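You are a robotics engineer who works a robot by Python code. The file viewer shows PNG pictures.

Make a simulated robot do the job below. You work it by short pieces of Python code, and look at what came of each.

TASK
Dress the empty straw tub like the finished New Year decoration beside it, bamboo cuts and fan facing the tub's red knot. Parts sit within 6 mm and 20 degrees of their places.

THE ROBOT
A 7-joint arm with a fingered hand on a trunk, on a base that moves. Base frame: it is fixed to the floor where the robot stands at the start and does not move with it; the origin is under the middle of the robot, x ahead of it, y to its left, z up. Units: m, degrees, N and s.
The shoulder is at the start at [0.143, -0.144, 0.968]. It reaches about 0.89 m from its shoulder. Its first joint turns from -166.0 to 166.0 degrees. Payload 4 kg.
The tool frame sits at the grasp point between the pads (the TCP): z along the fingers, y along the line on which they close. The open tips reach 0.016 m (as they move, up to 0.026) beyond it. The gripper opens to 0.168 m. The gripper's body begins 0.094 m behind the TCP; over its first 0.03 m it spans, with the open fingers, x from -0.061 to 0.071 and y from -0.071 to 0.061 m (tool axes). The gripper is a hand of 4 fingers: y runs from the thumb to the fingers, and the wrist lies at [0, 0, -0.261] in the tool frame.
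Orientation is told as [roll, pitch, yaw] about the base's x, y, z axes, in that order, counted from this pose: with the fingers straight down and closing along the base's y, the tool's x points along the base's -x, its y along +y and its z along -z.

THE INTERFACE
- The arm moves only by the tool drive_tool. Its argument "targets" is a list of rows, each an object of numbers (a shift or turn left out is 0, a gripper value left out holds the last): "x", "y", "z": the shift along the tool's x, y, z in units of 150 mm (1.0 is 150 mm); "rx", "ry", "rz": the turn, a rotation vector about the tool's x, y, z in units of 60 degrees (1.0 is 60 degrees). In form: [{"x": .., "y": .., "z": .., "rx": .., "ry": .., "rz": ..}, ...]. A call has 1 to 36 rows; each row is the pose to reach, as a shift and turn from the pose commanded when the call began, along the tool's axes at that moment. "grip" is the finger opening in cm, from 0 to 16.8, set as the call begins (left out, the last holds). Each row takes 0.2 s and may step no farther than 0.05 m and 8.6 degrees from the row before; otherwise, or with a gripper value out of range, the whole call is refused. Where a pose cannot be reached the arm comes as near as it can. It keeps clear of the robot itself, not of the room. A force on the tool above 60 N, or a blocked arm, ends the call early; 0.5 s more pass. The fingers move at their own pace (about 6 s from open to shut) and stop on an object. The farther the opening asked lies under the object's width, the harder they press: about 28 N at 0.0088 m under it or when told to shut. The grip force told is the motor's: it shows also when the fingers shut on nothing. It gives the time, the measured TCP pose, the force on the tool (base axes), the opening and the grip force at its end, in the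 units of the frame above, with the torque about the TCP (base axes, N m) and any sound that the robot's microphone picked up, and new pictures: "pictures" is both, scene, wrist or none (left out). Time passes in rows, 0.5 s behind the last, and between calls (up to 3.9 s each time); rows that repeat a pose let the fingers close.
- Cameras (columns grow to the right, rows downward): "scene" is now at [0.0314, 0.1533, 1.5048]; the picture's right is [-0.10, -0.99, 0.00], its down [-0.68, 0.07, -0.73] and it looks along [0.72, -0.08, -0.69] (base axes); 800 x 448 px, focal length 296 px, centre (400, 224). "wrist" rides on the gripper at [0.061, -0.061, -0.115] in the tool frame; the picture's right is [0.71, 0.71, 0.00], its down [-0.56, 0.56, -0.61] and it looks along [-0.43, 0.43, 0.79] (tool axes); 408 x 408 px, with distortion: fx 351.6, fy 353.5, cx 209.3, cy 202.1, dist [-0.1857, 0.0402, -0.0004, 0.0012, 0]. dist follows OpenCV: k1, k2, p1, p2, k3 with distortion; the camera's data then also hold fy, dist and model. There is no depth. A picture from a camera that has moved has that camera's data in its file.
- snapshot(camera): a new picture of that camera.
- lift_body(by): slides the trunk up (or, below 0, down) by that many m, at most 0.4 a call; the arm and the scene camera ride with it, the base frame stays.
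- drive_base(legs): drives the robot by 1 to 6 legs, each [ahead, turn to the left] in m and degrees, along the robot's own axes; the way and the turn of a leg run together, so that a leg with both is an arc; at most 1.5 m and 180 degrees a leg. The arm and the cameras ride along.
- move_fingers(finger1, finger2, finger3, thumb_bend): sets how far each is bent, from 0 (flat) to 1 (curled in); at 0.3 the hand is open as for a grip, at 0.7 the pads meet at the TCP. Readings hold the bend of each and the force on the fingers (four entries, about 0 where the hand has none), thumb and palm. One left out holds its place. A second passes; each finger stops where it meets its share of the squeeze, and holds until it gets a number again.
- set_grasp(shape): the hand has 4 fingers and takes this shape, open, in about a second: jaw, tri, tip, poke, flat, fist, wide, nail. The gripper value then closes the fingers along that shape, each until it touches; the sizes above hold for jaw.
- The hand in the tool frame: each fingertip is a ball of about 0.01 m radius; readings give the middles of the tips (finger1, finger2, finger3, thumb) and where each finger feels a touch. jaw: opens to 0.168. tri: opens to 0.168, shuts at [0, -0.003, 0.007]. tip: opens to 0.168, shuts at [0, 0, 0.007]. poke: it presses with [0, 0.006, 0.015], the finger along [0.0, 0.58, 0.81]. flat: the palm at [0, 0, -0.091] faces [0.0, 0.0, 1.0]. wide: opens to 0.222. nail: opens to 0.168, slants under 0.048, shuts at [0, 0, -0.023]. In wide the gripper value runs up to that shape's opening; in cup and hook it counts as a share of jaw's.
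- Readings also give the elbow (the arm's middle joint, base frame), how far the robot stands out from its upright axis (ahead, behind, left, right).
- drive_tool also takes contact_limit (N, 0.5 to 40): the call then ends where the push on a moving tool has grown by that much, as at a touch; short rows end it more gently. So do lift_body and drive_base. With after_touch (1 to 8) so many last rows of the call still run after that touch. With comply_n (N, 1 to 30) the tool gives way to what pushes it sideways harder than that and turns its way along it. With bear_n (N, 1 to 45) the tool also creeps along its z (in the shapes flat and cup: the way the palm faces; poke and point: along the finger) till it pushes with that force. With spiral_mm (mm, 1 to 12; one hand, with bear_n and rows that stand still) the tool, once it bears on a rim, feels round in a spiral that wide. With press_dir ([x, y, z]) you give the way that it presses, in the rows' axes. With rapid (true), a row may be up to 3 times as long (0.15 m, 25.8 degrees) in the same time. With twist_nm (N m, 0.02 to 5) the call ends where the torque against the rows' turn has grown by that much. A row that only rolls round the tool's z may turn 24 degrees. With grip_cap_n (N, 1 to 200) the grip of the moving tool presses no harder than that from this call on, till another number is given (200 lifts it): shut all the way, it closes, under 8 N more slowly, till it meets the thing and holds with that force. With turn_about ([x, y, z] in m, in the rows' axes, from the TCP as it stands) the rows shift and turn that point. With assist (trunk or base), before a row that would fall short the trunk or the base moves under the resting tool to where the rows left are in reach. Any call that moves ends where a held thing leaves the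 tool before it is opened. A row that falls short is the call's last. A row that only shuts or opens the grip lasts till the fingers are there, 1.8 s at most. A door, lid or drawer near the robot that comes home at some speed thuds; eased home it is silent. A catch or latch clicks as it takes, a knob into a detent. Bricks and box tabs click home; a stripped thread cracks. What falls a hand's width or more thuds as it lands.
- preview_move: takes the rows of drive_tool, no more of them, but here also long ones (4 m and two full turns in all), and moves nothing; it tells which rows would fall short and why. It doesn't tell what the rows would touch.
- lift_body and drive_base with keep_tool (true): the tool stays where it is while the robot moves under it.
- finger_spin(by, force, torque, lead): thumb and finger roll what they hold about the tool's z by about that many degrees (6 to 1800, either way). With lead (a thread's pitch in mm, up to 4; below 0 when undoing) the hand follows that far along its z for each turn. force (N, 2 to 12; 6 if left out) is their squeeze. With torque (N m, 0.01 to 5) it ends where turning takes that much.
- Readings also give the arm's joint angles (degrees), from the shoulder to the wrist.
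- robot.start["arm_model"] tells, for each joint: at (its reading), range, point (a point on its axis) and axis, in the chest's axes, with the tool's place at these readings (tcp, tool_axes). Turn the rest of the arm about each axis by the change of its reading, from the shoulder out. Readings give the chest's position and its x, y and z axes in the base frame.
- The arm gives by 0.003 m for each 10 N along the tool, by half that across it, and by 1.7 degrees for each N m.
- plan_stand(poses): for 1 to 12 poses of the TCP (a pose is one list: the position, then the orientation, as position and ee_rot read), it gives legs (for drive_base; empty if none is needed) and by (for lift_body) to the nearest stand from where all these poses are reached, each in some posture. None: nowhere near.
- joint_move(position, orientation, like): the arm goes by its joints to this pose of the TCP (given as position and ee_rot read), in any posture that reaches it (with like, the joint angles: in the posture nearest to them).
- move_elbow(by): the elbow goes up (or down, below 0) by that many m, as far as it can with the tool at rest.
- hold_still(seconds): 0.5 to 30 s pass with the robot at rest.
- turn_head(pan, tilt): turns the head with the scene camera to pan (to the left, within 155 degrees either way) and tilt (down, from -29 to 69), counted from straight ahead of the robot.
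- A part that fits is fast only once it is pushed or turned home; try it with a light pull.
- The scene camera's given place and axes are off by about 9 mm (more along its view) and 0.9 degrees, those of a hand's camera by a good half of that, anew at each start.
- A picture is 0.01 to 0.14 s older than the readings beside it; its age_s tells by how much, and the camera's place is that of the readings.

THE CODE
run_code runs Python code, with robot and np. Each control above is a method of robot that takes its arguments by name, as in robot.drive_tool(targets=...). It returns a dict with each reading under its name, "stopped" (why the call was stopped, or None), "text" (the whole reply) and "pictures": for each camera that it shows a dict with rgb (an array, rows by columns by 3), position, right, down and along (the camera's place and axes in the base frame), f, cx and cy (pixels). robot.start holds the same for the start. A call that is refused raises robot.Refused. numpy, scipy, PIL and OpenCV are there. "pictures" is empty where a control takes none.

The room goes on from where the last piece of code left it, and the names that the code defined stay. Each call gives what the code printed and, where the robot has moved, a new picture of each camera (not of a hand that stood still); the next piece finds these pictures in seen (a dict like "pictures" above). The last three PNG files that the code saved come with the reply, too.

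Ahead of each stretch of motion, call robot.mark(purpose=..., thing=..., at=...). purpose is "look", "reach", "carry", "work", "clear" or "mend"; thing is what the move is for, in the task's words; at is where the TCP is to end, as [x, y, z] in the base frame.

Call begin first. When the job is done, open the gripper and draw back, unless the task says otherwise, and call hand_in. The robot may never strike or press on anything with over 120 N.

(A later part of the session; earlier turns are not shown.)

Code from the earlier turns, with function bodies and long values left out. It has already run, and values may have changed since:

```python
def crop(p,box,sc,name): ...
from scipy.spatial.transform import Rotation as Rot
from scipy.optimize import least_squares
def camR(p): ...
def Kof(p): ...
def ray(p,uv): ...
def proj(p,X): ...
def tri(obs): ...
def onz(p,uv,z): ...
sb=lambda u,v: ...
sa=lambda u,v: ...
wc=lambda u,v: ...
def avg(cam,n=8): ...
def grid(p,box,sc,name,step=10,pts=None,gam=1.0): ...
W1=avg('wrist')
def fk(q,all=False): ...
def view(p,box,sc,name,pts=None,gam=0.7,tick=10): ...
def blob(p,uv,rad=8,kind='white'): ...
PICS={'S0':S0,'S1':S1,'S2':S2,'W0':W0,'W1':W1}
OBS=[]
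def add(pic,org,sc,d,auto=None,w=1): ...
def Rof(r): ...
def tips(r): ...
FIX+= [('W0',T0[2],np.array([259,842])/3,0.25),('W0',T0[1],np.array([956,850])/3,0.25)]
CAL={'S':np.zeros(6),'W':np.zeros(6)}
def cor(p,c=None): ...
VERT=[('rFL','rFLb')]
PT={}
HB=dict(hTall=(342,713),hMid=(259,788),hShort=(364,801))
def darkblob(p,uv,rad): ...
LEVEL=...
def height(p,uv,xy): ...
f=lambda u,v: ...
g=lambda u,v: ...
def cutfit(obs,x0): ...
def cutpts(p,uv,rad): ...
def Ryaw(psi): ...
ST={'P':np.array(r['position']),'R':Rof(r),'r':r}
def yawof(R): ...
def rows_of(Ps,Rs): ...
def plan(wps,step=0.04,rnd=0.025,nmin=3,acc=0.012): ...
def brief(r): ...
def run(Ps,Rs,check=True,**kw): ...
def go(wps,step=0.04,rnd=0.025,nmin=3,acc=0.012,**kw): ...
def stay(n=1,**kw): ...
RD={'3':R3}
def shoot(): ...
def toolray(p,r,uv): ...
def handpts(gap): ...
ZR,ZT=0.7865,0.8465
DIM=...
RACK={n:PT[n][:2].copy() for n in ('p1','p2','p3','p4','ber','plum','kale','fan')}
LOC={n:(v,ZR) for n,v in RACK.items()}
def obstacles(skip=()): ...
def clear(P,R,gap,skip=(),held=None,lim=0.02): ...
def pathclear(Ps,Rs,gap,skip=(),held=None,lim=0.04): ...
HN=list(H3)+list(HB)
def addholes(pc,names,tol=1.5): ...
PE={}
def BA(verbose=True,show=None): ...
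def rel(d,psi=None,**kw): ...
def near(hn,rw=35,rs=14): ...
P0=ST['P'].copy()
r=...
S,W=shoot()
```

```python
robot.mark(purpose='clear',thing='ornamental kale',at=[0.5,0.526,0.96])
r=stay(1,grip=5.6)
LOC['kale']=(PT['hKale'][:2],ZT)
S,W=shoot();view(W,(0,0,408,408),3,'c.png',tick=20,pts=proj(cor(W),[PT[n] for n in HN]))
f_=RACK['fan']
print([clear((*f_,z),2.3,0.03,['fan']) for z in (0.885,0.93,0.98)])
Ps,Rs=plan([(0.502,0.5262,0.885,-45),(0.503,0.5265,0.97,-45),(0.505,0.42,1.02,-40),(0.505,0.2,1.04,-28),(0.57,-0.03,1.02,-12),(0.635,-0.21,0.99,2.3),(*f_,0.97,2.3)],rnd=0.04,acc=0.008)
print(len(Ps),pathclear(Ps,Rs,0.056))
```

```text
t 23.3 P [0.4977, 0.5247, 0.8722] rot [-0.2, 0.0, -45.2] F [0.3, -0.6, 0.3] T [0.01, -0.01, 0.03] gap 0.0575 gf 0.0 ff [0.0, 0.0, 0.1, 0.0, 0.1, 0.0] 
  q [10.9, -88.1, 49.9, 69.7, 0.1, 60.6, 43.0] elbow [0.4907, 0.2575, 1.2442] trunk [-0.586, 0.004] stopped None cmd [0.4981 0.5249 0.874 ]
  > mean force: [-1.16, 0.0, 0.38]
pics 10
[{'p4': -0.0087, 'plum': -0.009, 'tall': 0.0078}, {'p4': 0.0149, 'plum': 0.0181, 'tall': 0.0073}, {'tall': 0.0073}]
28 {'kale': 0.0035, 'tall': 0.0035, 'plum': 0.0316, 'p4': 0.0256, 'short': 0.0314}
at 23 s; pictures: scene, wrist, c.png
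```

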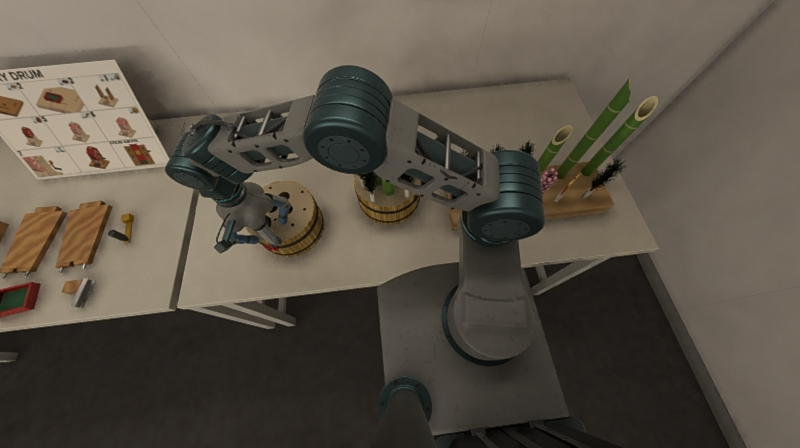

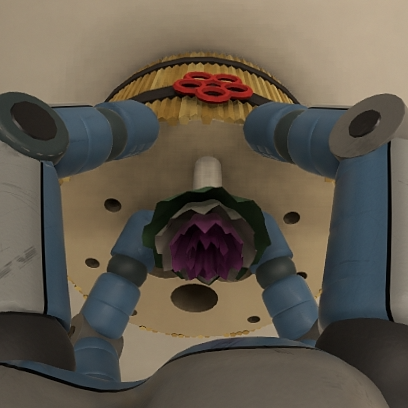

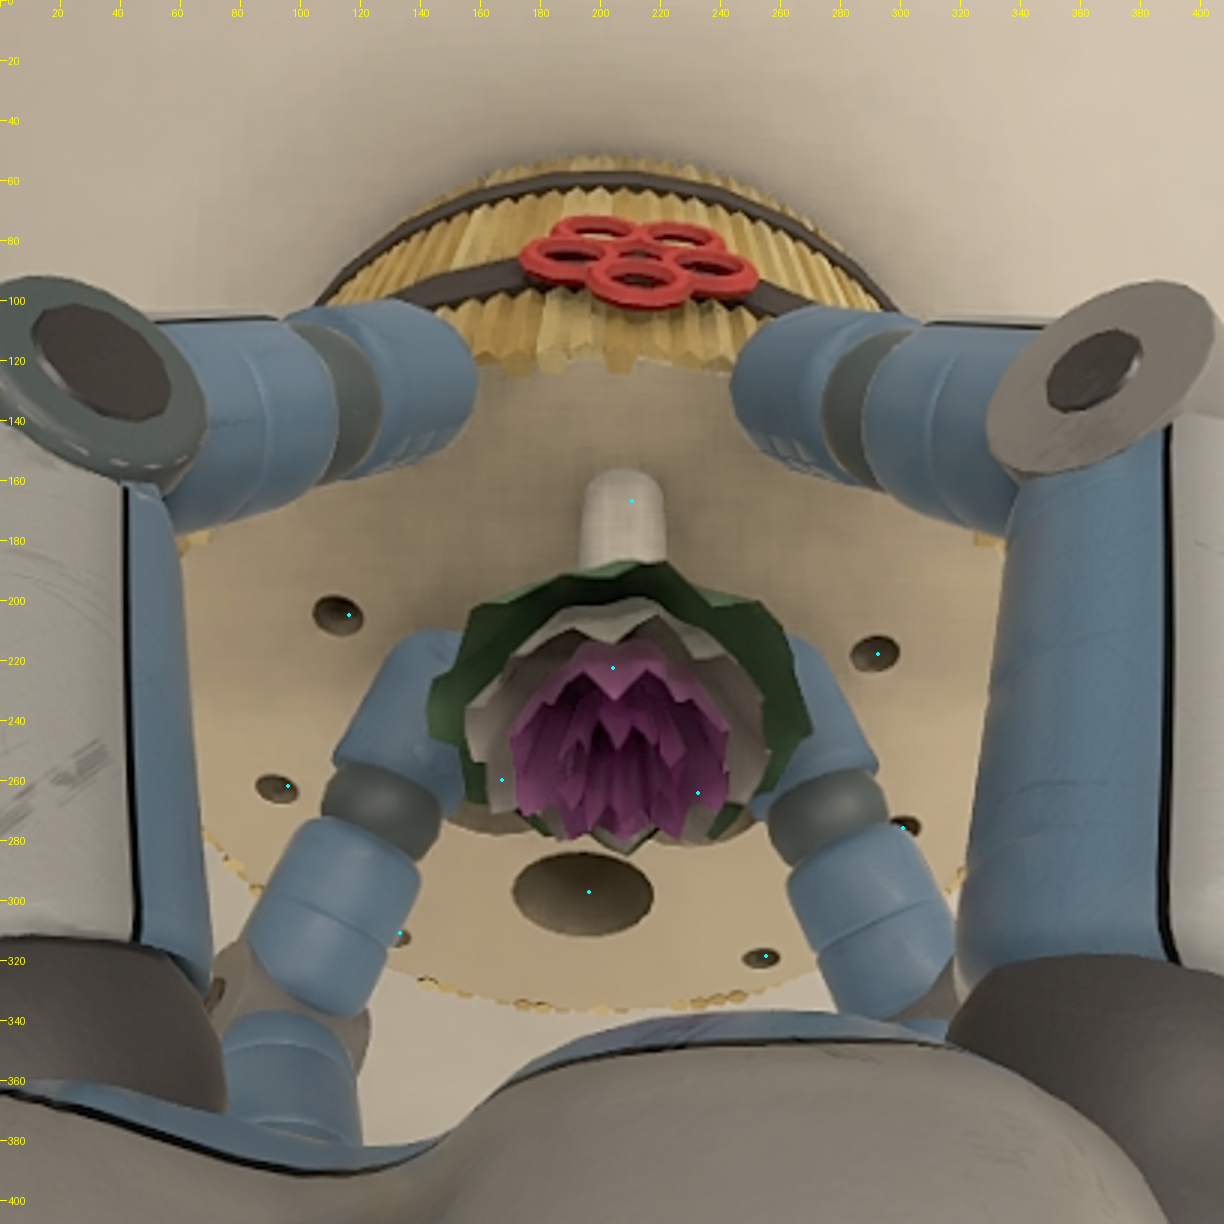

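```python
add('W10',(0,0),3,dict(hBer=(338,615.5),hPlum=(875,653.5),hR=(277,788.5),hBL=(761,958),hTall=(583,893)),w=2)
# wrist camera pose from the commanded pose (less noisy than the reading)
CMD={'4':((0.645,-0.068,0.985),-34),'5':((0.6445,-0.0692,0.84),-35.5),'7':((0.5063,0.5284,0.937),-45),'8':((0.4961,0.5249,0.917),-45),'9':((0.4981,0.5249,0.874),-45),'10':((0.4981,0.5249,0.874),-45)}
for k,(P,ps) in CMD.items():
    w_=PICS['W'+k];R=Ryaw(ps);print(k,R.T@(w_['position']-P),np.degrees(Rot.from_matrix(R.T@camR(w_)).as_rotvec()),np.array(RD[k]['position'])-P)
BA(show=['S7','W7','W10']+HN)
p_=RACK['p4']
print([clear((*p_,z),-79,0.056,['p4']) for z in (0.895,0.93,0.98)])
Ps,Rs=plan([(0.502,0.5262,0.885,-45),(0.503,0.5265,0.97,-45),(0.505,0.42,1.02,-45),(0.505,0.2,1.04,-50),(0.56,-0.05,1.03,-66),(0.635,-0.30,1.01,-79),(*p_,0.99,-79),(*p_,0.895,-79)],rnd=0.03,acc=0.008)
print(len(Ps),pathclear(Ps,Rs,0.056))
```

```text
4 [ 0.0616 -0.06   -0.1175] [-35.8488 -14.6151  43.1291] [0.0001 0.0007 0.0007]
5 [ 0.0615 -0.0612 -0.1173] [-35.9202 -15.0073  43.2604] [ 0.0005  0.0004 -0.0001]
7 [ 0.0619 -0.0592 -0.1147] [-35.9357 -15.0807  43.3786] [ 0.0007  0.0012 -0.0016]
8 [ 0.0627 -0.0606 -0.1144] [-35.9023 -15.1181  43.4188] [ 0.0006 -0.0003 -0.0015]
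9 [ 0.0615 -0.061  -0.1164] [-35.8029 -14.9294  43.3315] [-0.0002  0.0005  0.0001]
10 [ 0.0602 -0.0612 -0.1156] [-35.9431 -15.1309  43.3448] [-0.0004 -0.0002 -0.0018]
S7 e [-0.  -0.1  0.   0.2 -0.1  0. ] hBR(0.0,0.0) hR(-0.0,-0.0) hBer(0.1,-0.1) hFan(-0.0,-0.0) hKale(-0.0,0.0) hTall(-0.0,0.0) hShort(-0.0,0.0) tip7(0.0,0.0)
W10 e [ 0.7  0.   1.  -0.5  1.   0.9] hBer(0.1,-0.1) hPlum(-0.1,0.0) hR(0.0,-0.1) hBL(0.0,-0.0) hTall(0.0,0.2)
W7 e [-0.4  0.7 -0.4 -0.7 -0.3 -0.4] hKale(0.0,0.0) hBer(-0.1,-0.0) hBR(0.4,0.4) tip7(0.0,0.0)
{'S': array([ 0.0063,  0.0095,  0.0166, -0.011 , -0.014 ,  0.0189]), 'W': array([ 0.0014,  0.0016, -0.0032,  0.007 ,  0.0063, -0.0089])} [0.0018 0.0015 0.0014 0.0021 0.002  0.0016 0.001  0.0009 0.0012 0.0026 0.003  0.0022] 59.680226827650024 0
hBL [0.6294 0.5599 0.8478] [0.0014 0.0011 0.0015]
hBR [0.622  0.4721 0.8478] [0.0013 0.0009 0.0015]
hBer [0.5262 0.4757 0.8478] [0.0012 0.0009 0.0015]
hFan [0.5379 0.5231 0.8478] [0.0012 0.001  0.0015]
hKale [0.5022 0.526  0.8478] [0.0012 0.001  0.0015]
hL [0.5823 0.5849 0.8478] [0.0014 0.0011 0.0015]
hMid [0.5713 0.5404 0.8478] [0.0013 0.001  0.0015]
hPlum [0.5341 0.5718 0.8476] [0.0013 0.0011 0.0015]
hR [0.5715 0.4551 0.848 ] [0.0012 0.0009 0.0014]
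hShort [0.5681 0.5005 0.8477] [0.0013 0.001  0.0015]
hTall [0.6046 0.5177 0.8476] [0.0013 0.001  0.0015]
[{'fan': 0.0122, 'tall': 0.0119, 'mid': 0.0122}, {'tall': 0.0118, 'mid': 0.012}, {'tall': 0.0118, 'mid': 0.012}]
33 {'kale': 0.004, 'tall': 0.0116, 'p4': 0.0095, 'mid': 0.012, 'fan': 0.0122}
at 23 s; pictures: none, as the robot has not moved
```

```python
robot.mark(purpose='reach',thing='pine sprig',at=[*p_,0.895])
r=run(Ps,Rs)
S,W=shoot();view(W,(0,0,408,408),3,'c.png',tick=20,pts=proj(cor(W),[tips(r).mean(0),(*p_,ZR)]),gam=0.6)
view(S,(235,165,335,265),8,'a.png')
```

```text
t 30.3 P [0.6892, -0.2941, 0.8952] rot [-0.2, 0.0, -78.9] F [-0.2, 0.2, 0.9] T [-0.01, -0.02, 0.01] gap 0.0577 gf 0.1 ff [0.1, 0.0, 0.0, 0.0, 0.0, 0.0] 
  q [91.3, -55.2, 26.4, 105.5, 0.2, 48.2, -36.6] elbow [0.4779, -0.1908, 1.3207] trunk [-0.586, 0.004] stopped None cmd [ 0.6896 -0.2957  0.895 ]
pics 11
at 30 s; pictures: scene, wrist, c.png, a.png
```

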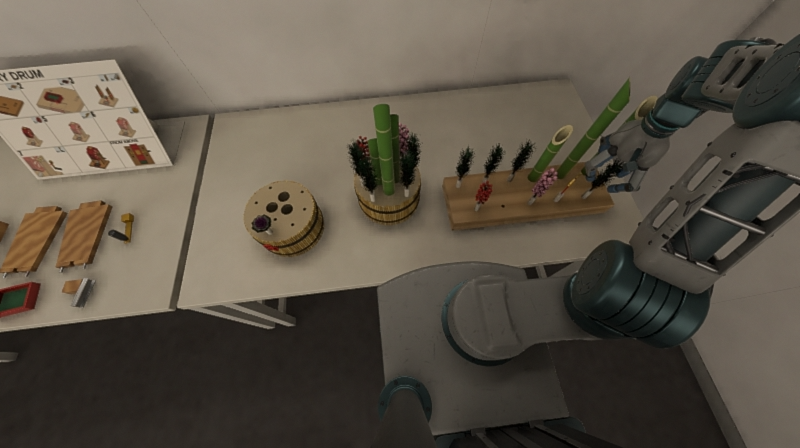

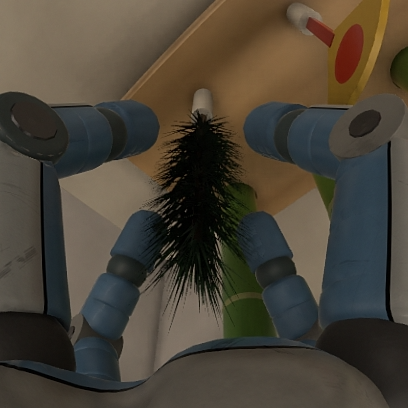

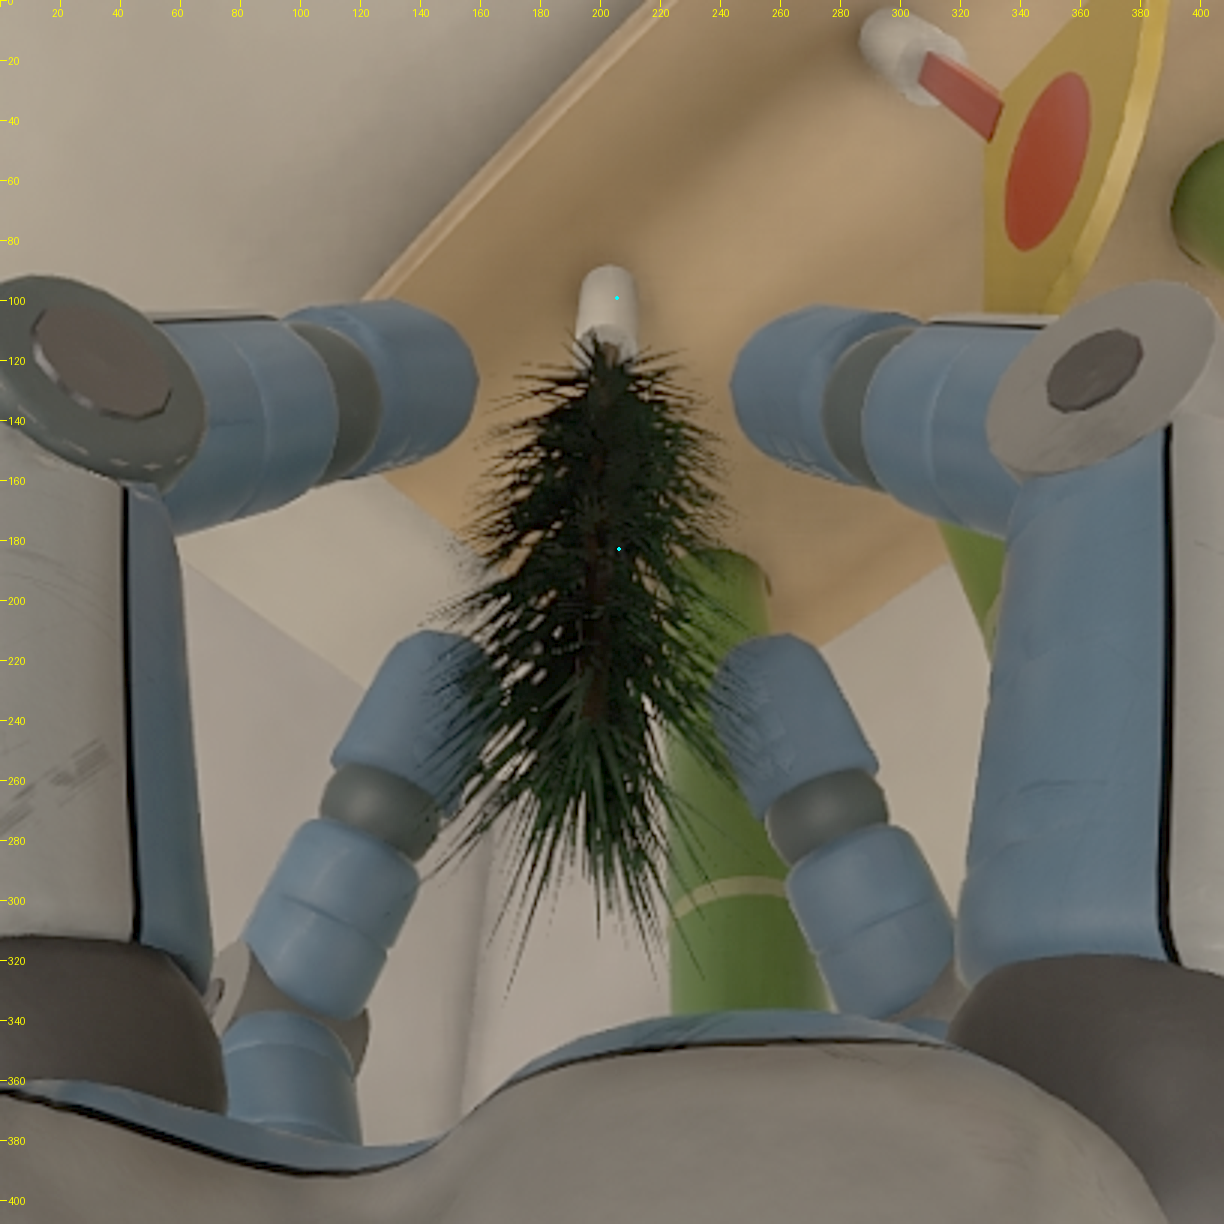

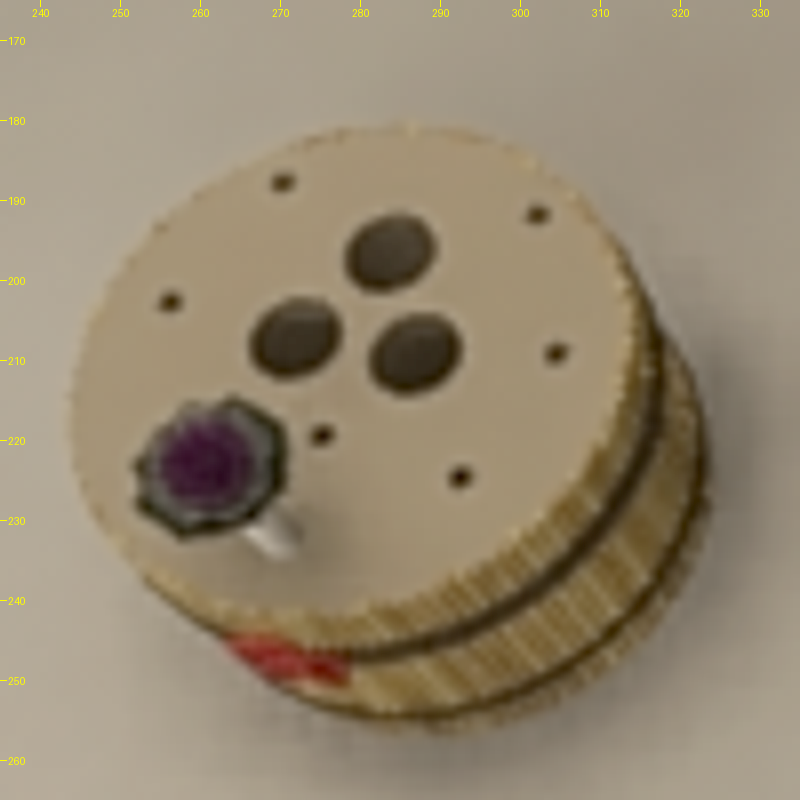

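```python
rt=camR(W)[:,0]
r=go([(*(ST['P']-0.0015*rt*[1,1,0]),ST['R'])],nmin=2,grip=0,grip_cap_n=8)
S,W=shoot();view(W,(80,50,330,350),4,'c.png',tick=20,pts=proj(cor(W),[tips(r).mean(0),(*p_,ZR)]),gam=0.5);print(r['fingertips'])
```

```text
t 31.9 P [0.6896, -0.2961, 0.8939] rot [-0.1, -0.1, -78.9] F [0.7, 0.5, -0.1] T [0.0, -0.06, 0.01] gap 0.0423 gf 8.5 ff [6.9, 7.8, 5.6, 0.0, 7.2, 0.0] 
  q [91.5, -55.1, 26.4, 105.6, 0.2, 48.0, -36.8] elbow [0.4748, -0.1947, 1.3214] trunk [-0.586, 0.004] stopped None cmd [ 0.6888 -0.2969  0.895 ]
  > touch: [[0.0239, 0.0025, 0.006], [0.0006, 0.0253, 0.0057], [-0.022, 0.0015, 0.0058], [0.0008, -0.0213, 0.0065]]
pics 12
[[0.0311, 0.0003, 0.0062], [0.0003, 0.0317, 0.0067], [-0.0289, -0.0002, 0.0064], [-0.0001, -0.0283, 0.0062]]
at 32 s; pictures: scene, wrist, c.png
```

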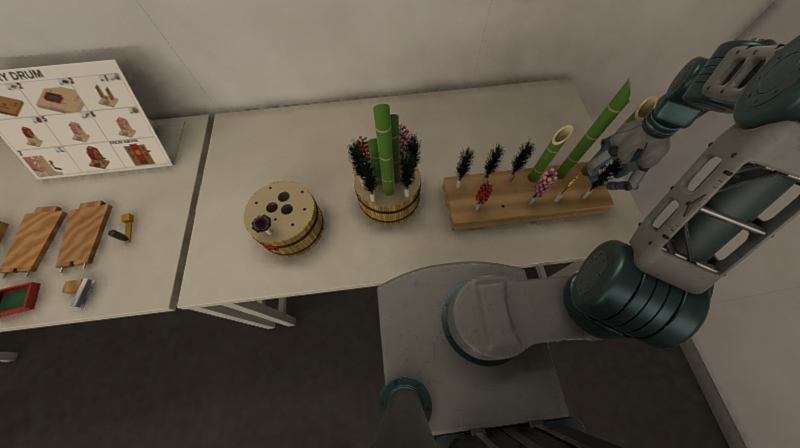

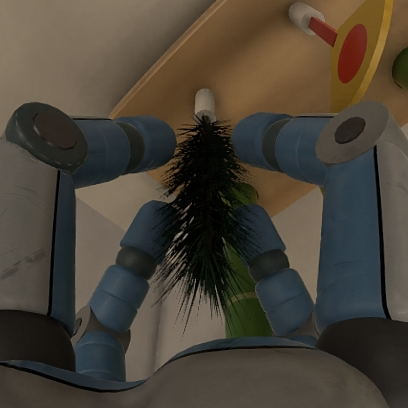

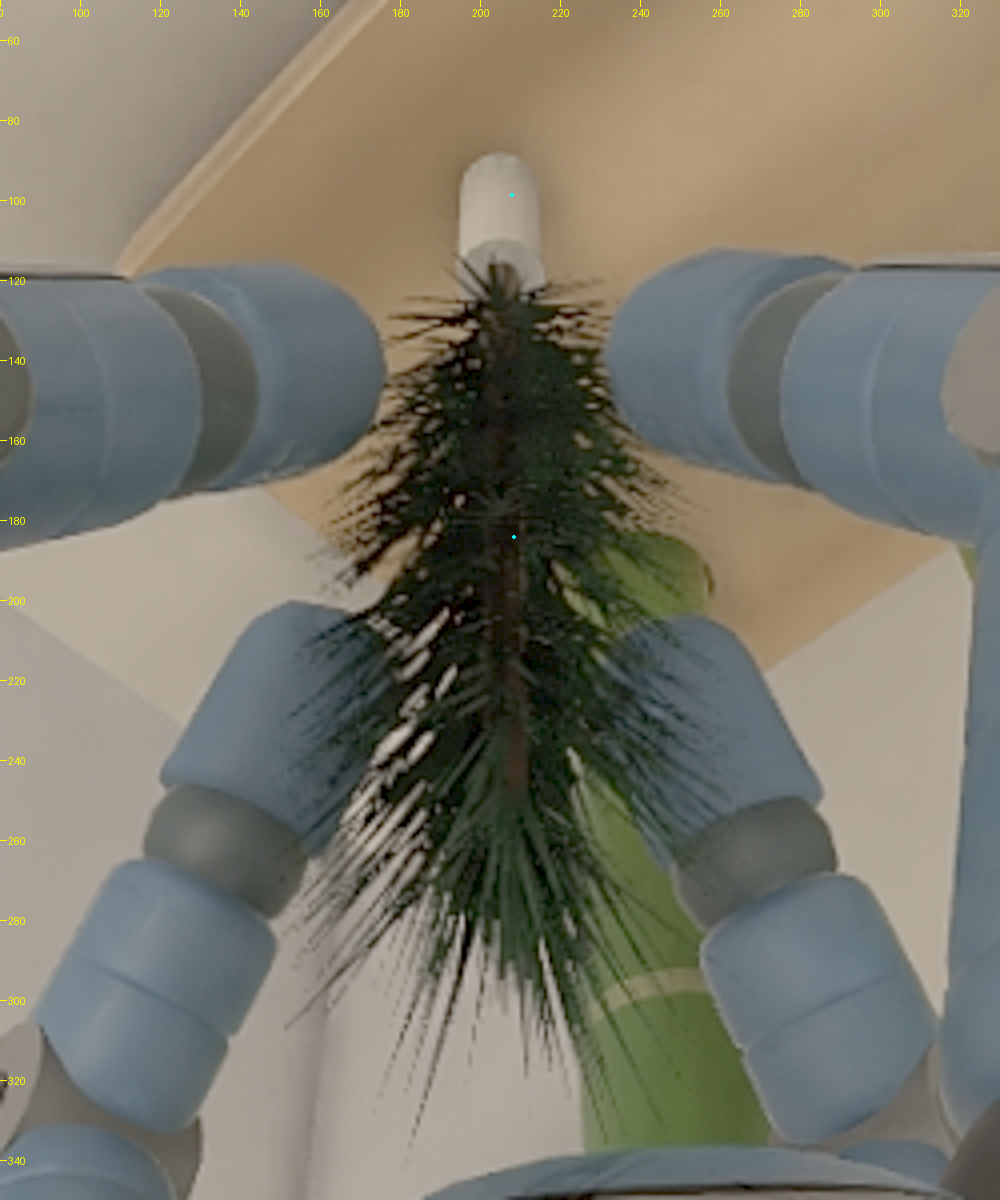

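```python
ZT=0.8475
for n in ('p1','p2','p3','p4'): DIM[n]=(0.16,0.0235)
DIM['plum']=(0.15,0.021);DIM['ber']=(0.128,0.02)
h=PT['hBL'];P0=ST['P'].copy()
Ps,Rs=plan([(P0[0],P0[1],0.97,-79),(0.62,-0.29,1.03,-79),(0.555,-0.05,1.08,-76),(0.505,0.2,1.08,-72),(0.54,0.42,1.08,-70),(h[0],h[1],1.05,-70),(h[0],h[1],1.01,-70)],rnd=0.04,acc=0.008)
print(len(Ps),pathclear(Ps,Rs,0.042,['p4'],held=(0.145,0.02)))
robot.mark(purpose='carry',thing='pine sprig',at=[h[0],h[1],0.955])
r=run(Ps,Rs)
S,W=shoot()
oS,oW=near('hBL')
```

```text
33 {'fan': 0.0189, 'tall': 0.014, 'mid': 0.0125, 'plum': 0.0363, 'model': 0.0374}
t 39.0 P [0.6295, 0.5581, 1.011] rot [0.1, 0.0, -70.0] F [0.6, -0.7, -1.0] T [-0.01, 0.02, 0.02] gap 0.0414 gf 8.0 ff [7.3, 8.0, 5.0, 0.0, 6.9, 0.0] 
  q [-11.7, -48.4, 41.4, 56.7, -0.2, 81.9, 51.1] elbow [0.536, 0.2874, 1.275] trunk [-0.586, 0.004] stopped None cmd [0.6294 0.5599 1.01  ]
  > touch: [[0.0237, 0.0027, 0.0057], [0.0013, 0.0247, 0.0058], [-0.0216, 0.0009, 0.0058], [0.0009, -0.0218, 0.0074]]
pics 13
origins S [252 169] x30  W [170  43] x10
at 39 s; pictures: scene, wrist, b.png, a.png
```

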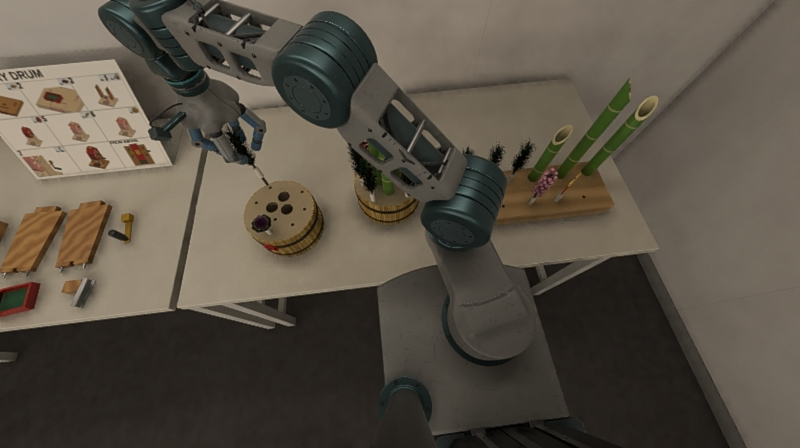

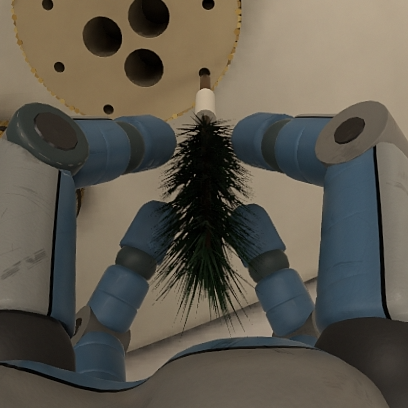

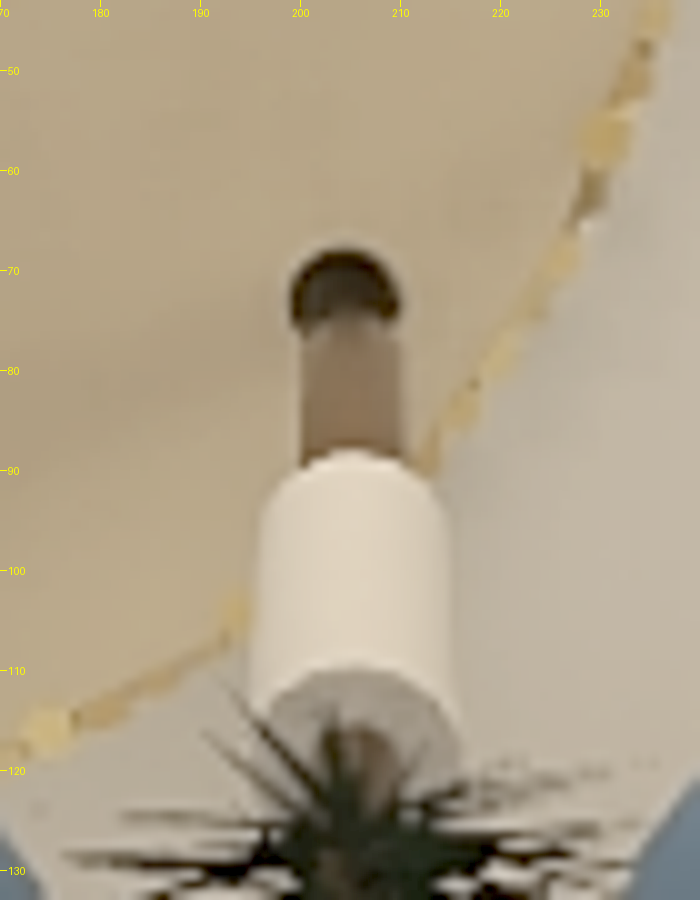

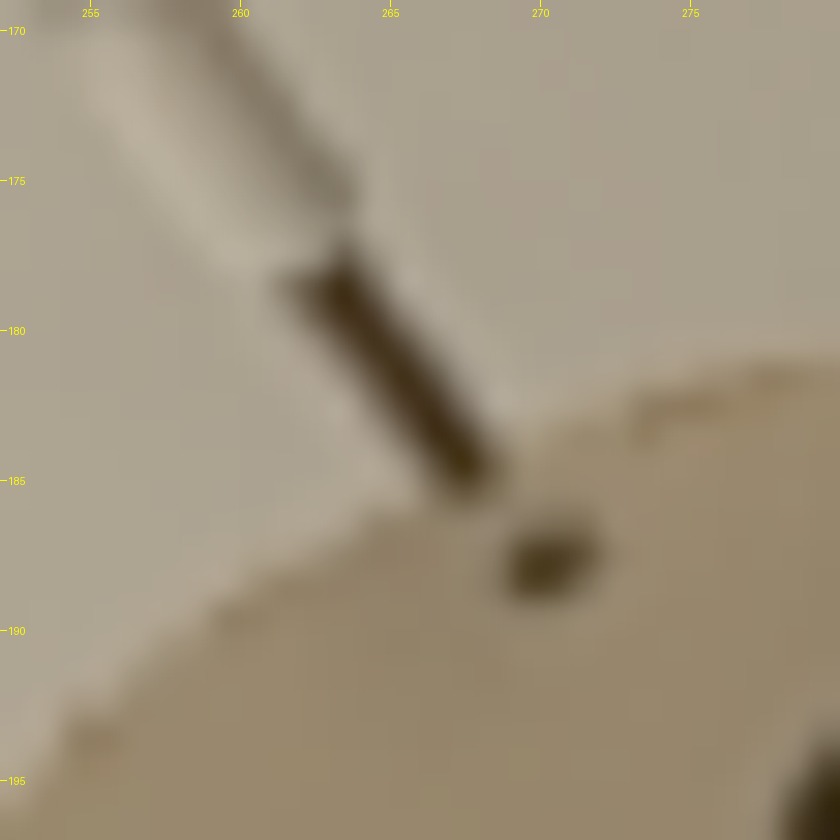

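```python
def offset(hn,hS,tS,hW,tW,sS=30,sW=10):
    cS,cW=cor(S),cor(W)
    a=proj(cS,PT[hn])[0]+(np.array(tS)-hS)/sS;b=proj(cW,PT[hn])[0]+(np.array(tW)-hW)/sW
    X,e=tri([(cS,a),(cW,b)]);d=X-PT[hn];print('tip-hole',d,e,'tip-tcp',X-ST['P'],'hole by wrist - PT',onz(cW,oW+np.array(hW)/sW,ZT)-PT[hn]);return d
d=offset('hBL',(550,565),(466,466),(345,300),(351,364))
view(W,(0,0,250,130),5,'c.png',pts=proj(cor(W),[PT[n] for n in HN]))
```

```text
tip-hole [0.0001 0.0006 0.016 ] [0.0001, 0.0001] tip-tcp [ 0.0001  0.0006 -0.1462] hole by wrist - PT [-0.0042  0.001  -0.0003]
at 39 s; pictures: c.png
```

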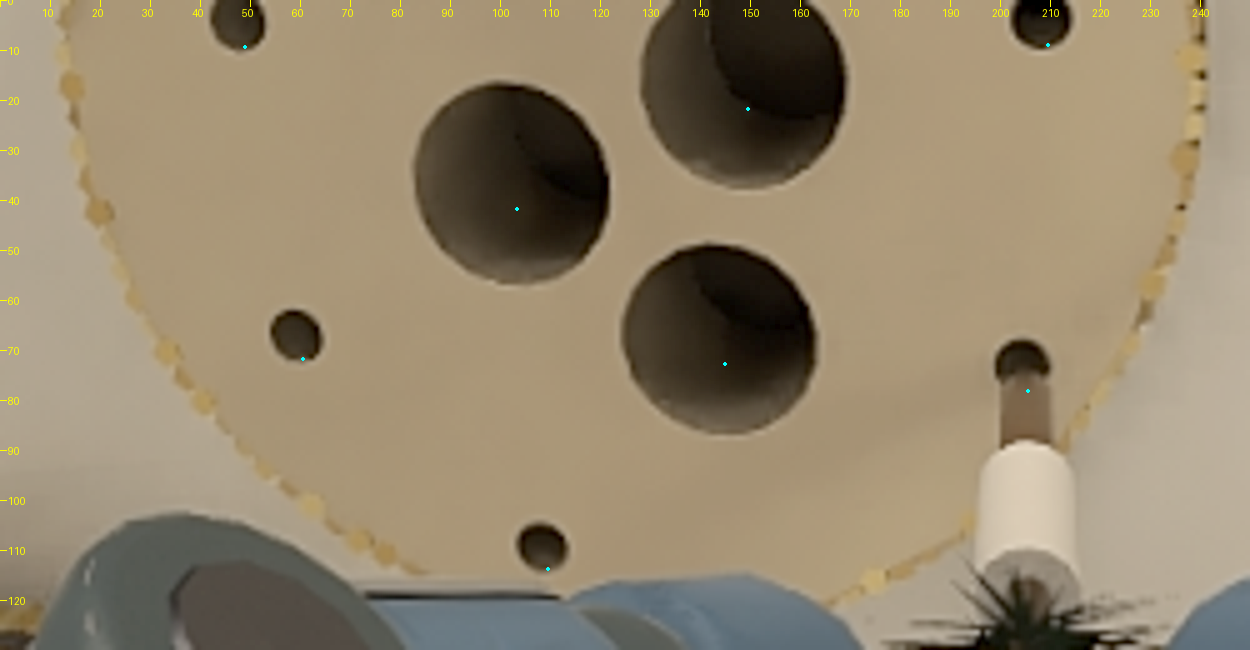

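```python
add('W13',(0,0),5,dict(hR=(296,335),hBR=(542,546),hBL=(1022,365),hShort=(512,184),hTall=(719,339),hBer=(238,22),hPlum=(1042,19)),w=2)
def insert(d,depth=0.038,lim=6,step=0.005):
    P0=ST['P'].copy();R=ST['R'];o=np.array([-d[0],-d[1],0])
    return go([(*(P0+o+[0,0,-max(d[2]-0.010,0.001)]),R),(*(P0+o+[0,0,-d[2]-depth]),R)],step=step,acc=0.004,rnd=0.003,contact_limit=lim)
r=insert(d)
S,W=shoot();oS,oW=near('hBL')
```

```text
t 42.0 P [0.6291, 0.5598, 0.9566] rot [0.2, 0.1, -70.0] F [-0.6, -0.7, 4.8] T [-0.01, 0.08, -0.05] gap 0.0413 gf 7.9 ff [8.2, 8.1, 5.7, 0.0, 7.3, 0.1] 
  q [-9.2, -51.3, 44.5, 61.9, -0.2, 73.5, 51.6] elbow [0.5365, 0.2889, 1.2648] trunk [-0.586, 0.004] stopped None cmd [0.6293 0.5592 0.956 ]
  > touch: [[0.0238, 0.0019, 0.0054], [0.0005, 0.0234, 0.0055], [-0.0219, 0.0004, 0.006], [0.0008, -0.0219, 0.007]]
pics 14
origins S [252 169] x30  W [171  65] x10
at 42 s; pictures: scene, wrist, b.png, a.png
```

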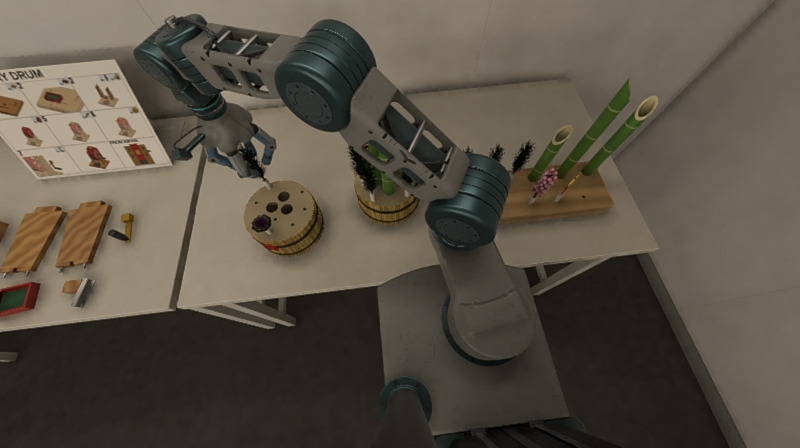

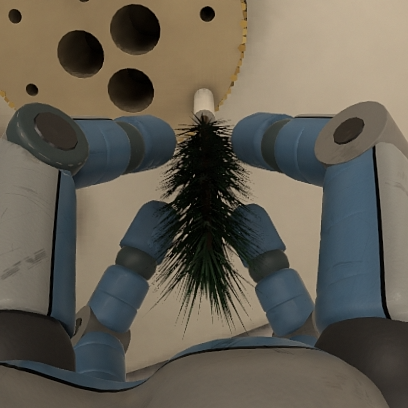

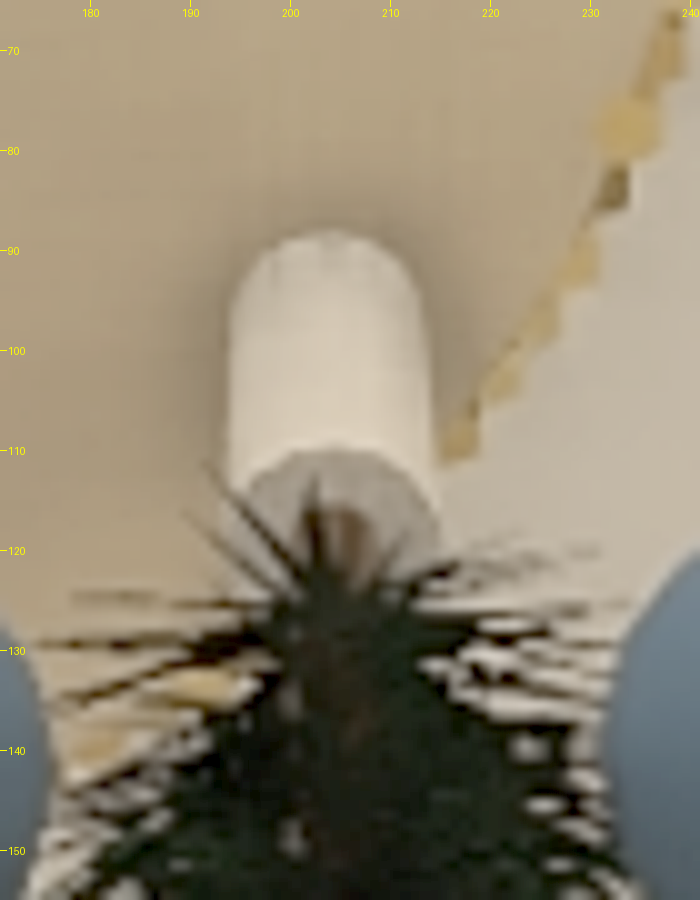

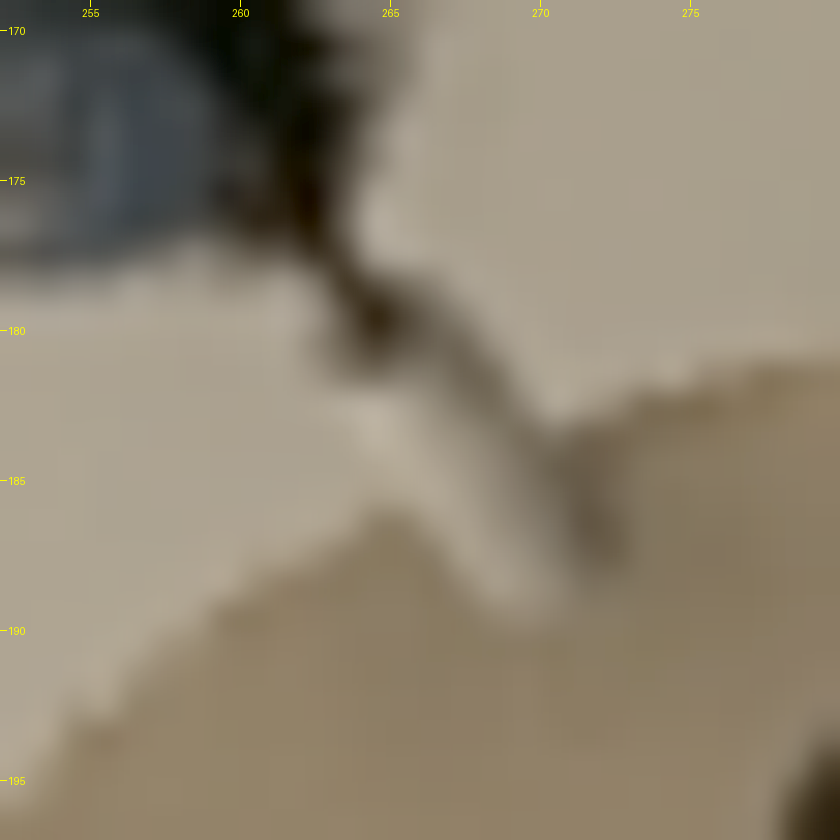

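```python
add('W11',(0,0),3,dict(p4=(608,323),fan=(910,55)))
for n in ('hR','hBR','hBer','hPlum'):
    g=proj(cor(W),PT[n])[0]+[-1,-4];q,a=darkblob(W,g,12);OBS.append(('W14',n,q,2));print(n,q-g,a)
BA(show=['W7','W10','W11','W13','W14','W4','fan','plum','ber','p1','p2','p3']+HN)
for n in ('p1','p2','p3','ber','plum','fan'): RACK[n]=PT[n][:2].copy();LOC[n]=(RACK[n],ZR)
LOC['p4']=(PT['hBL'][:2],ZT)
def cc(k): return cor(PICS[k],CAL[k[0]]+PE.get(k,0))
Xd,e=tri([(cc('W11'),(1047/3,161/3)),(cc('W1'),(168/4,80+253/4)),(cc('S4'),(435+697/5,40+699/5))]);print('disc',Xd,e)
def onplane(p,uv,X0,n):
    o,v=ray(p,uv);return o+v*((X0-o)@n)/(v@n)
for yaw in (223,227,231):
    n=np.array([np.cos(np.radians(yaw)),np.sin(np.radians(yaw)),0]);t=np.array([-n[1],n[0],0])
    print(yaw,[(round(float((X-Xd)@t),4),round(float(X[2]-ZR),4)) for X in [onplane(cc('W11'),np.array(uv)/3,Xd,n) for uv in [(1072,72),(1022,250),(997,122),(985,310),(1080,0),(1150,20),(1118,185),(1072,285)]]+[onplane(cc('W1'),np.array(uv)/4+[0,80],Xd,n) for uv in [(245,262),(92,270)]]])
view(W1,(10,100,80,165),14,'a.png')
```

```text
hR [-2.9083  1.1433] 113.08333333333333
hBR [-0.9666  4.514 ] 380.97222222222223
hBer [-3.3166  0.6285] 145.33333333333334
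hPlum [1.5372 7.1287] 313.75
W10 e [ 0.2 -0.8  0.6  1.5  0.5  2.3] hBer(-0.1,-0.1) hPlum(0.1,0.4) hR(0.0,-0.1) hBL(0.0,-0.3) hTall(-0.0,0.0)
W11 e [ 0.7 -0.4 -0.1  0.3  0.6 -0.1] p4(0.2,0.1) fan(-0.1,-0.1)
W13 e [-0.1  3.  -0.1 -1.5  2.1 -1.3] hR(0.1,-0.2) hBR(0.7,0.3) hBL(-0.2,0.5) hShort(0.0,0.2) hTall(0.0,0.2) hBer(0.2,-0.2) hPlum(-40.2,-49.8)
W14 e [ 2.3  1.  -0.3 -0.4  0.7 -0.4] hR(-0.0,0.5) hBR(-1.1,-2.6) hBer(0.0,1.0) hPlum(0.9,0.0)
W4 e [-0.7 -0.3  1.3  1.7  0.8 -0.4] p2(-0.3,-0.3) p3(0.5,-0.5) fan(0.7,0.2) plum(-0.7,-0.3) ber(0.2,-0.1) kale(0.2,0.6) rFL(-0.4,-0.3) rFLb(-0.2,0.2) fix(0.5,2.0) fix(-2.3,1.3) fix(-2.1,-0.5) fix(0.1,-0.2)
W7 e [-1.  -0.1 -0.5 -0.  -0.7 -0. ] hKale(0.0,0.2) hBer(-0.1,-0.3) hBR(0.9,0.6) tip7(0.0,0.0)
{'S': array([ 0.0052,  0.0105,  0.0164, -0.0103, -0.0126,  0.0185]), 'W': array([ 0.0016,  0.0025, -0.0045,  0.0089,  0.0079, -0.0097])} [0.0016 0.0014 0.0012 0.002  0.0018 0.0013 0.0009 0.0008 0.0011 0.0024 0.0028 0.0019] 862.1421171776963 0
ber [0.6292 0.0048 0.8015] [0.0008 0.0006 0.0012]
fan [ 0.6735 -0.216   0.8019] [0.0009 0.0007 0.0013]
hBL [0.6286 0.5599 0.8477] [0.0011 0.0009 0.0014]
hBR [0.6219 0.472  0.8474] [0.001  0.0008 0.0013]
hBer [0.5249 0.4754 0.8484] [0.0009 0.0008 0.0013]
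hFan [0.5372 0.5229 0.8477] [0.001  0.0009 0.0014]
hKale [0.5013 0.5257 0.8477] [0.0009 0.0008 0.0014]
hL [0.5816 0.5846 0.8476] [0.0011 0.001  0.0014]
hMid [0.5706 0.5402 0.8476] [0.001  0.0009 0.0014]
hPlum [0.5369 0.5733 0.8437] [0.001  0.0009 0.0014]
hR [0.5704 0.4547 0.8482] [0.0009 0.0008 0.0013]
hShort [0.5672 0.5002 0.8478] [0.001  0.0008 0.0013]
hTall [0.6037 0.5175 0.8476] [0.001  0.0008 0.0013]
p1 [0.7004 0.0547 0.8016] [0.0011 0.0007 0.0013]
p2 [ 0.716  -0.0189  0.8015] [0.0011 0.0008 0.0013]
p3 [ 0.7309 -0.0925  0.8014] [0.001  0.0007 0.0013]
plum [ 0.6579 -0.1428  0.8017] [0.0009 0.0007 0.0013]
disc [ 0.6734 -0.217   0.8856] [0.0012, 0.0003, 0.0014]
223 [(-0.0111, 0.0928), (0.0109, 0.0999), (-0.0002, 0.0745), (0.0207, 0.0968), (-0.0196, 0.0864), (-0.02, 0.1076), (-0.0028, 0.1165), (0.0093, 0.1165), (-0.0287, 0.1039), (0.0217, 0.1106)]
227 [(-0.0112, 0.0946), (0.0113, 0.0982), (-0.0002, 0.0745), (0.0218, 0.0933), (-0.0196, 0.0897), (-0.02, 0.1105), (-0.0029, 0.1169), (0.0097, 0.1152), (-0.0306, 0.1078), (0.0235, 0.1077)]
231 [(-0.0114, 0.0965), (0.0118, 0.0963), (-0.0002, 0.0746), (0.0231, 0.0895), (-0.0197, 0.0931), (-0.0201, 0.1134), (-0.003, 0.1173), (0.0101, 0.1138), (-0.0329, 0.1122), (0.0258, 0.1042)]
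at 42 s; pictures: a.png
```

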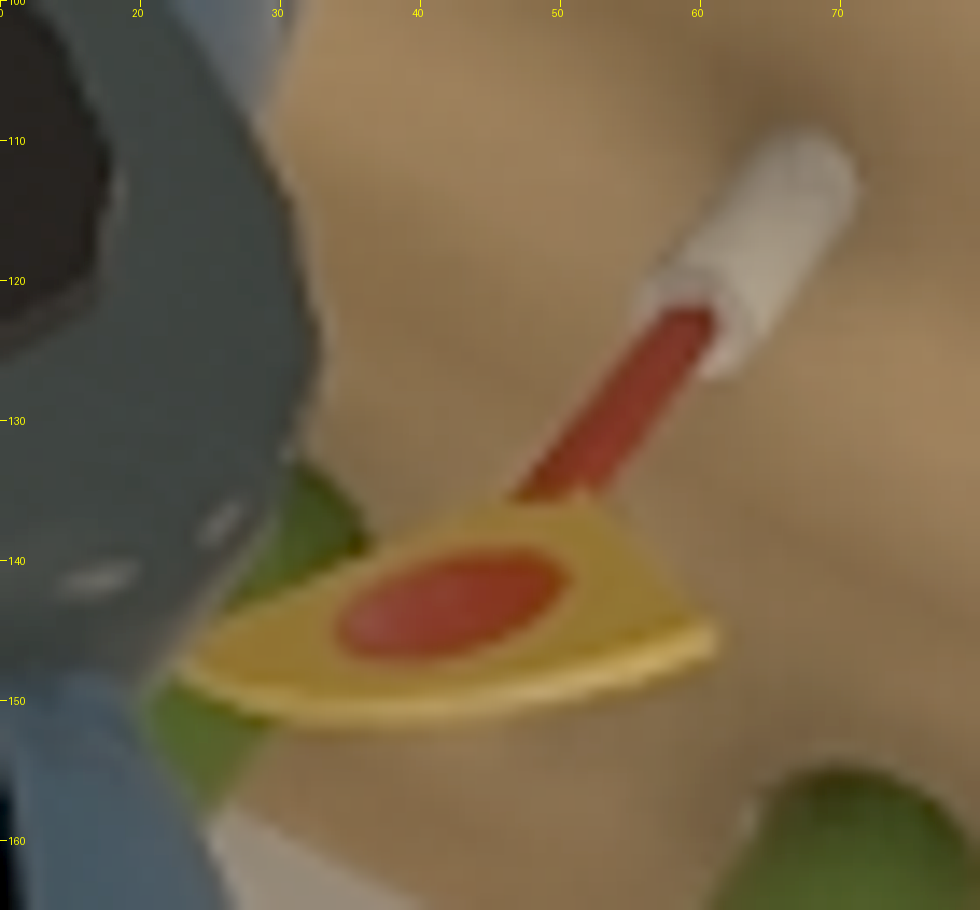

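```python
OBS[:]=[(o[0],'hL',o[2],o[3]) if (o[0],o[1])==('W13','hPlum') else o for o in OBS if o[0]!='W14']
BA(show=['W7','W10','W11','W13','W4','fan']+HN)
for n in ('p1','p2','p3','ber','plum','fan'): RACK[n]=PT[n][:2].copy();LOC[n]=(RACK[n],ZR)
def release(thing,grip,up,hold=3,shift=(0,0)):
    P0=ST['P'].copy();R=ST['R'];robot.mark(purpose='clear',thing=thing,at=list(P0+[*shift,up]))
    Ps,Rs=plan([(*(P0+[*shift,0.004]),R),(*(P0+[*shift,up]),R)],step=0.03,acc=0.01,rnd=0.002)
    return run(np.r_[[P0]*hold,Ps],np.r_[[R]*hold,Rs],grip=grip)
r=release('pine sprig',5.8,0.085)
f_=RACK['fan']
Ps,Rs=plan([(0.54,0.42,1.06,-55),(0.505,0.2,1.05,-35),(0.56,-0.05,1.02,-12),(0.63,-0.225,0.99,-1),(*f_,0.975,-1),(*f_,0.928,-1)],rnd=0.03,acc=0.008)
print(len(Ps),pathclear(Ps,Rs,0.024))
robot.mark(purpose='reach',thing='fan',at=[*f_,0.897])
r=run(Ps,Rs,grip=2.4)
S,W=shoot();view(W,(0,0,408,408),3,'c.png',tick=20,pts=proj(cor(W),[tips(r).mean(0),(*f_,ZR),(*f_,ZR+0.116)]),gam=0.6)
view(S,(500,90,650,230),7,'a.png')
```

```text
W10 e [ 0.6 -0.5  0.7  0.   0.8  0.8] hBer(0.1,-0.1) hPlum(-0.1,0.0) hR(0.0,-0.1) hBL(0.0,-0.0) hTall(0.0,0.2)
W11 e [ 0.8 -0.3 -0.2  0.2  0.9 -0.1] p4(0.2,0.1) fan(-0.1,-0.1)
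W13 e [ 0.2  2.3  0.5 -2.3  0.1  0.4] hR(0.0,-0.0) hBR(-0.0,0.0) hBL(-0.0,0.1) hShort(-0.0,0.0) hTall(0.0,0.0) hBer(0.0,-0.1) hL(0.0,-0.0)
W4 e [-0.7  0.2  0.9  2.1  1.2 -0.3] p2(-0.3,-0.3) p3(0.6,-0.5) fan(0.7,0.2) plum(-0.7,-0.3) ber(0.3,-0.2) kale(0.2,0.6) rFL(-0.3,-0.3) rFLb(-0.1,0.1) fix(0.3,2.5) fix(-2.9,2.0) fix(-2.4,-0.0) fix(-0.1,0.3)
W7 e [-0.5  0.1 -0.7 -0.2 -0.4 -0.4] hKale(0.0,-0.0) hBer(-0.1,-0.0) hBR(0.4,0.4) tip7(0.0,0.0)
{'S': array([ 0.0054,  0.0096,  0.0154, -0.0116, -0.0135,  0.0183]), 'W': array([ 0.0018,  0.0016, -0.0039,  0.0067,  0.0068, -0.0094])} [0.0016 0.0014 0.0012 0.0019 0.0018 0.0013 0.0009 0.0008 0.0011 0.0023 0.0026 0.0018] 65.22393744303209 4
fan [ 0.6737 -0.2159  0.8014] [0.0009 0.0007 0.0012]
hBL [0.628  0.5603 0.8483] [0.0011 0.0009 0.0014]
hBR [0.6208 0.4725 0.8483] [0.001  0.0008 0.0013]
hBer [0.525  0.4761 0.8483] [0.0009 0.0008 0.0013]
hFan [0.5367 0.5235 0.8482] [0.001  0.0009 0.0014]
hKale [0.501  0.5264 0.8483] [0.001  0.0008 0.0014]
hL [0.581  0.5852 0.8482] [0.0011 0.0009 0.0014]
hMid [0.57   0.5408 0.8482] [0.0011 0.0009 0.0014]
hPlum [0.5328 0.5721 0.8481] [0.0011 0.0009 0.0014]
hR [0.5703 0.4555 0.8484] [0.001  0.0008 0.0013]
hShort [0.567  0.501  0.8481] [0.001  0.0008 0.0013]
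hTall [0.6033 0.5181 0.848 ] [0.001  0.0008 0.0013]
t 45.2 P [0.6299, 0.5592, 1.0423] rot [0.1, 0.1, -70.0] F [-0.8, -0.7, 0.5] T [0.02, -0.02, 0.01] gap 0.0587 gf 0.0 ff [0.0, 0.0, 0.1, 0.0, 0.1, 0.1] 
  q [-15.0, -44.1, 39.1, 54.1, -0.5, 86.7, 50.5] elbow [0.5294, 0.2922, 1.2835] trunk [-0.586, 0.004] stopped None cmd [0.6293 0.5592 1.041 ]
29 {'p4': 0.0195, 'tall': 0.0065, 'plum': 0.0169, 'short': 0.0245, 'fan': 0.0184}
t 51.4 P [0.6738, -0.2167, 0.9279] rot [-0.1, 0.1, -0.9] F [0.5, -0.2, 0.5] T [-0.02, 0.03, -0.01] gap 0.0239 gf 0.2 ff [0.1, 0.0, 0.0, 0.1, 0.1, 0.1] 
  q [85.2, -58.4, 12.0, 119.3, 0.3, 48.8, -105.3] elbow [0.443, -0.1504, 1.3502] trunk [-0.586, 0.004] stopped None cmd [ 0.6737 -0.2159  0.928 ]
pics 15
at 51 s; pictures: scene, wrist, c.png, a.png
```

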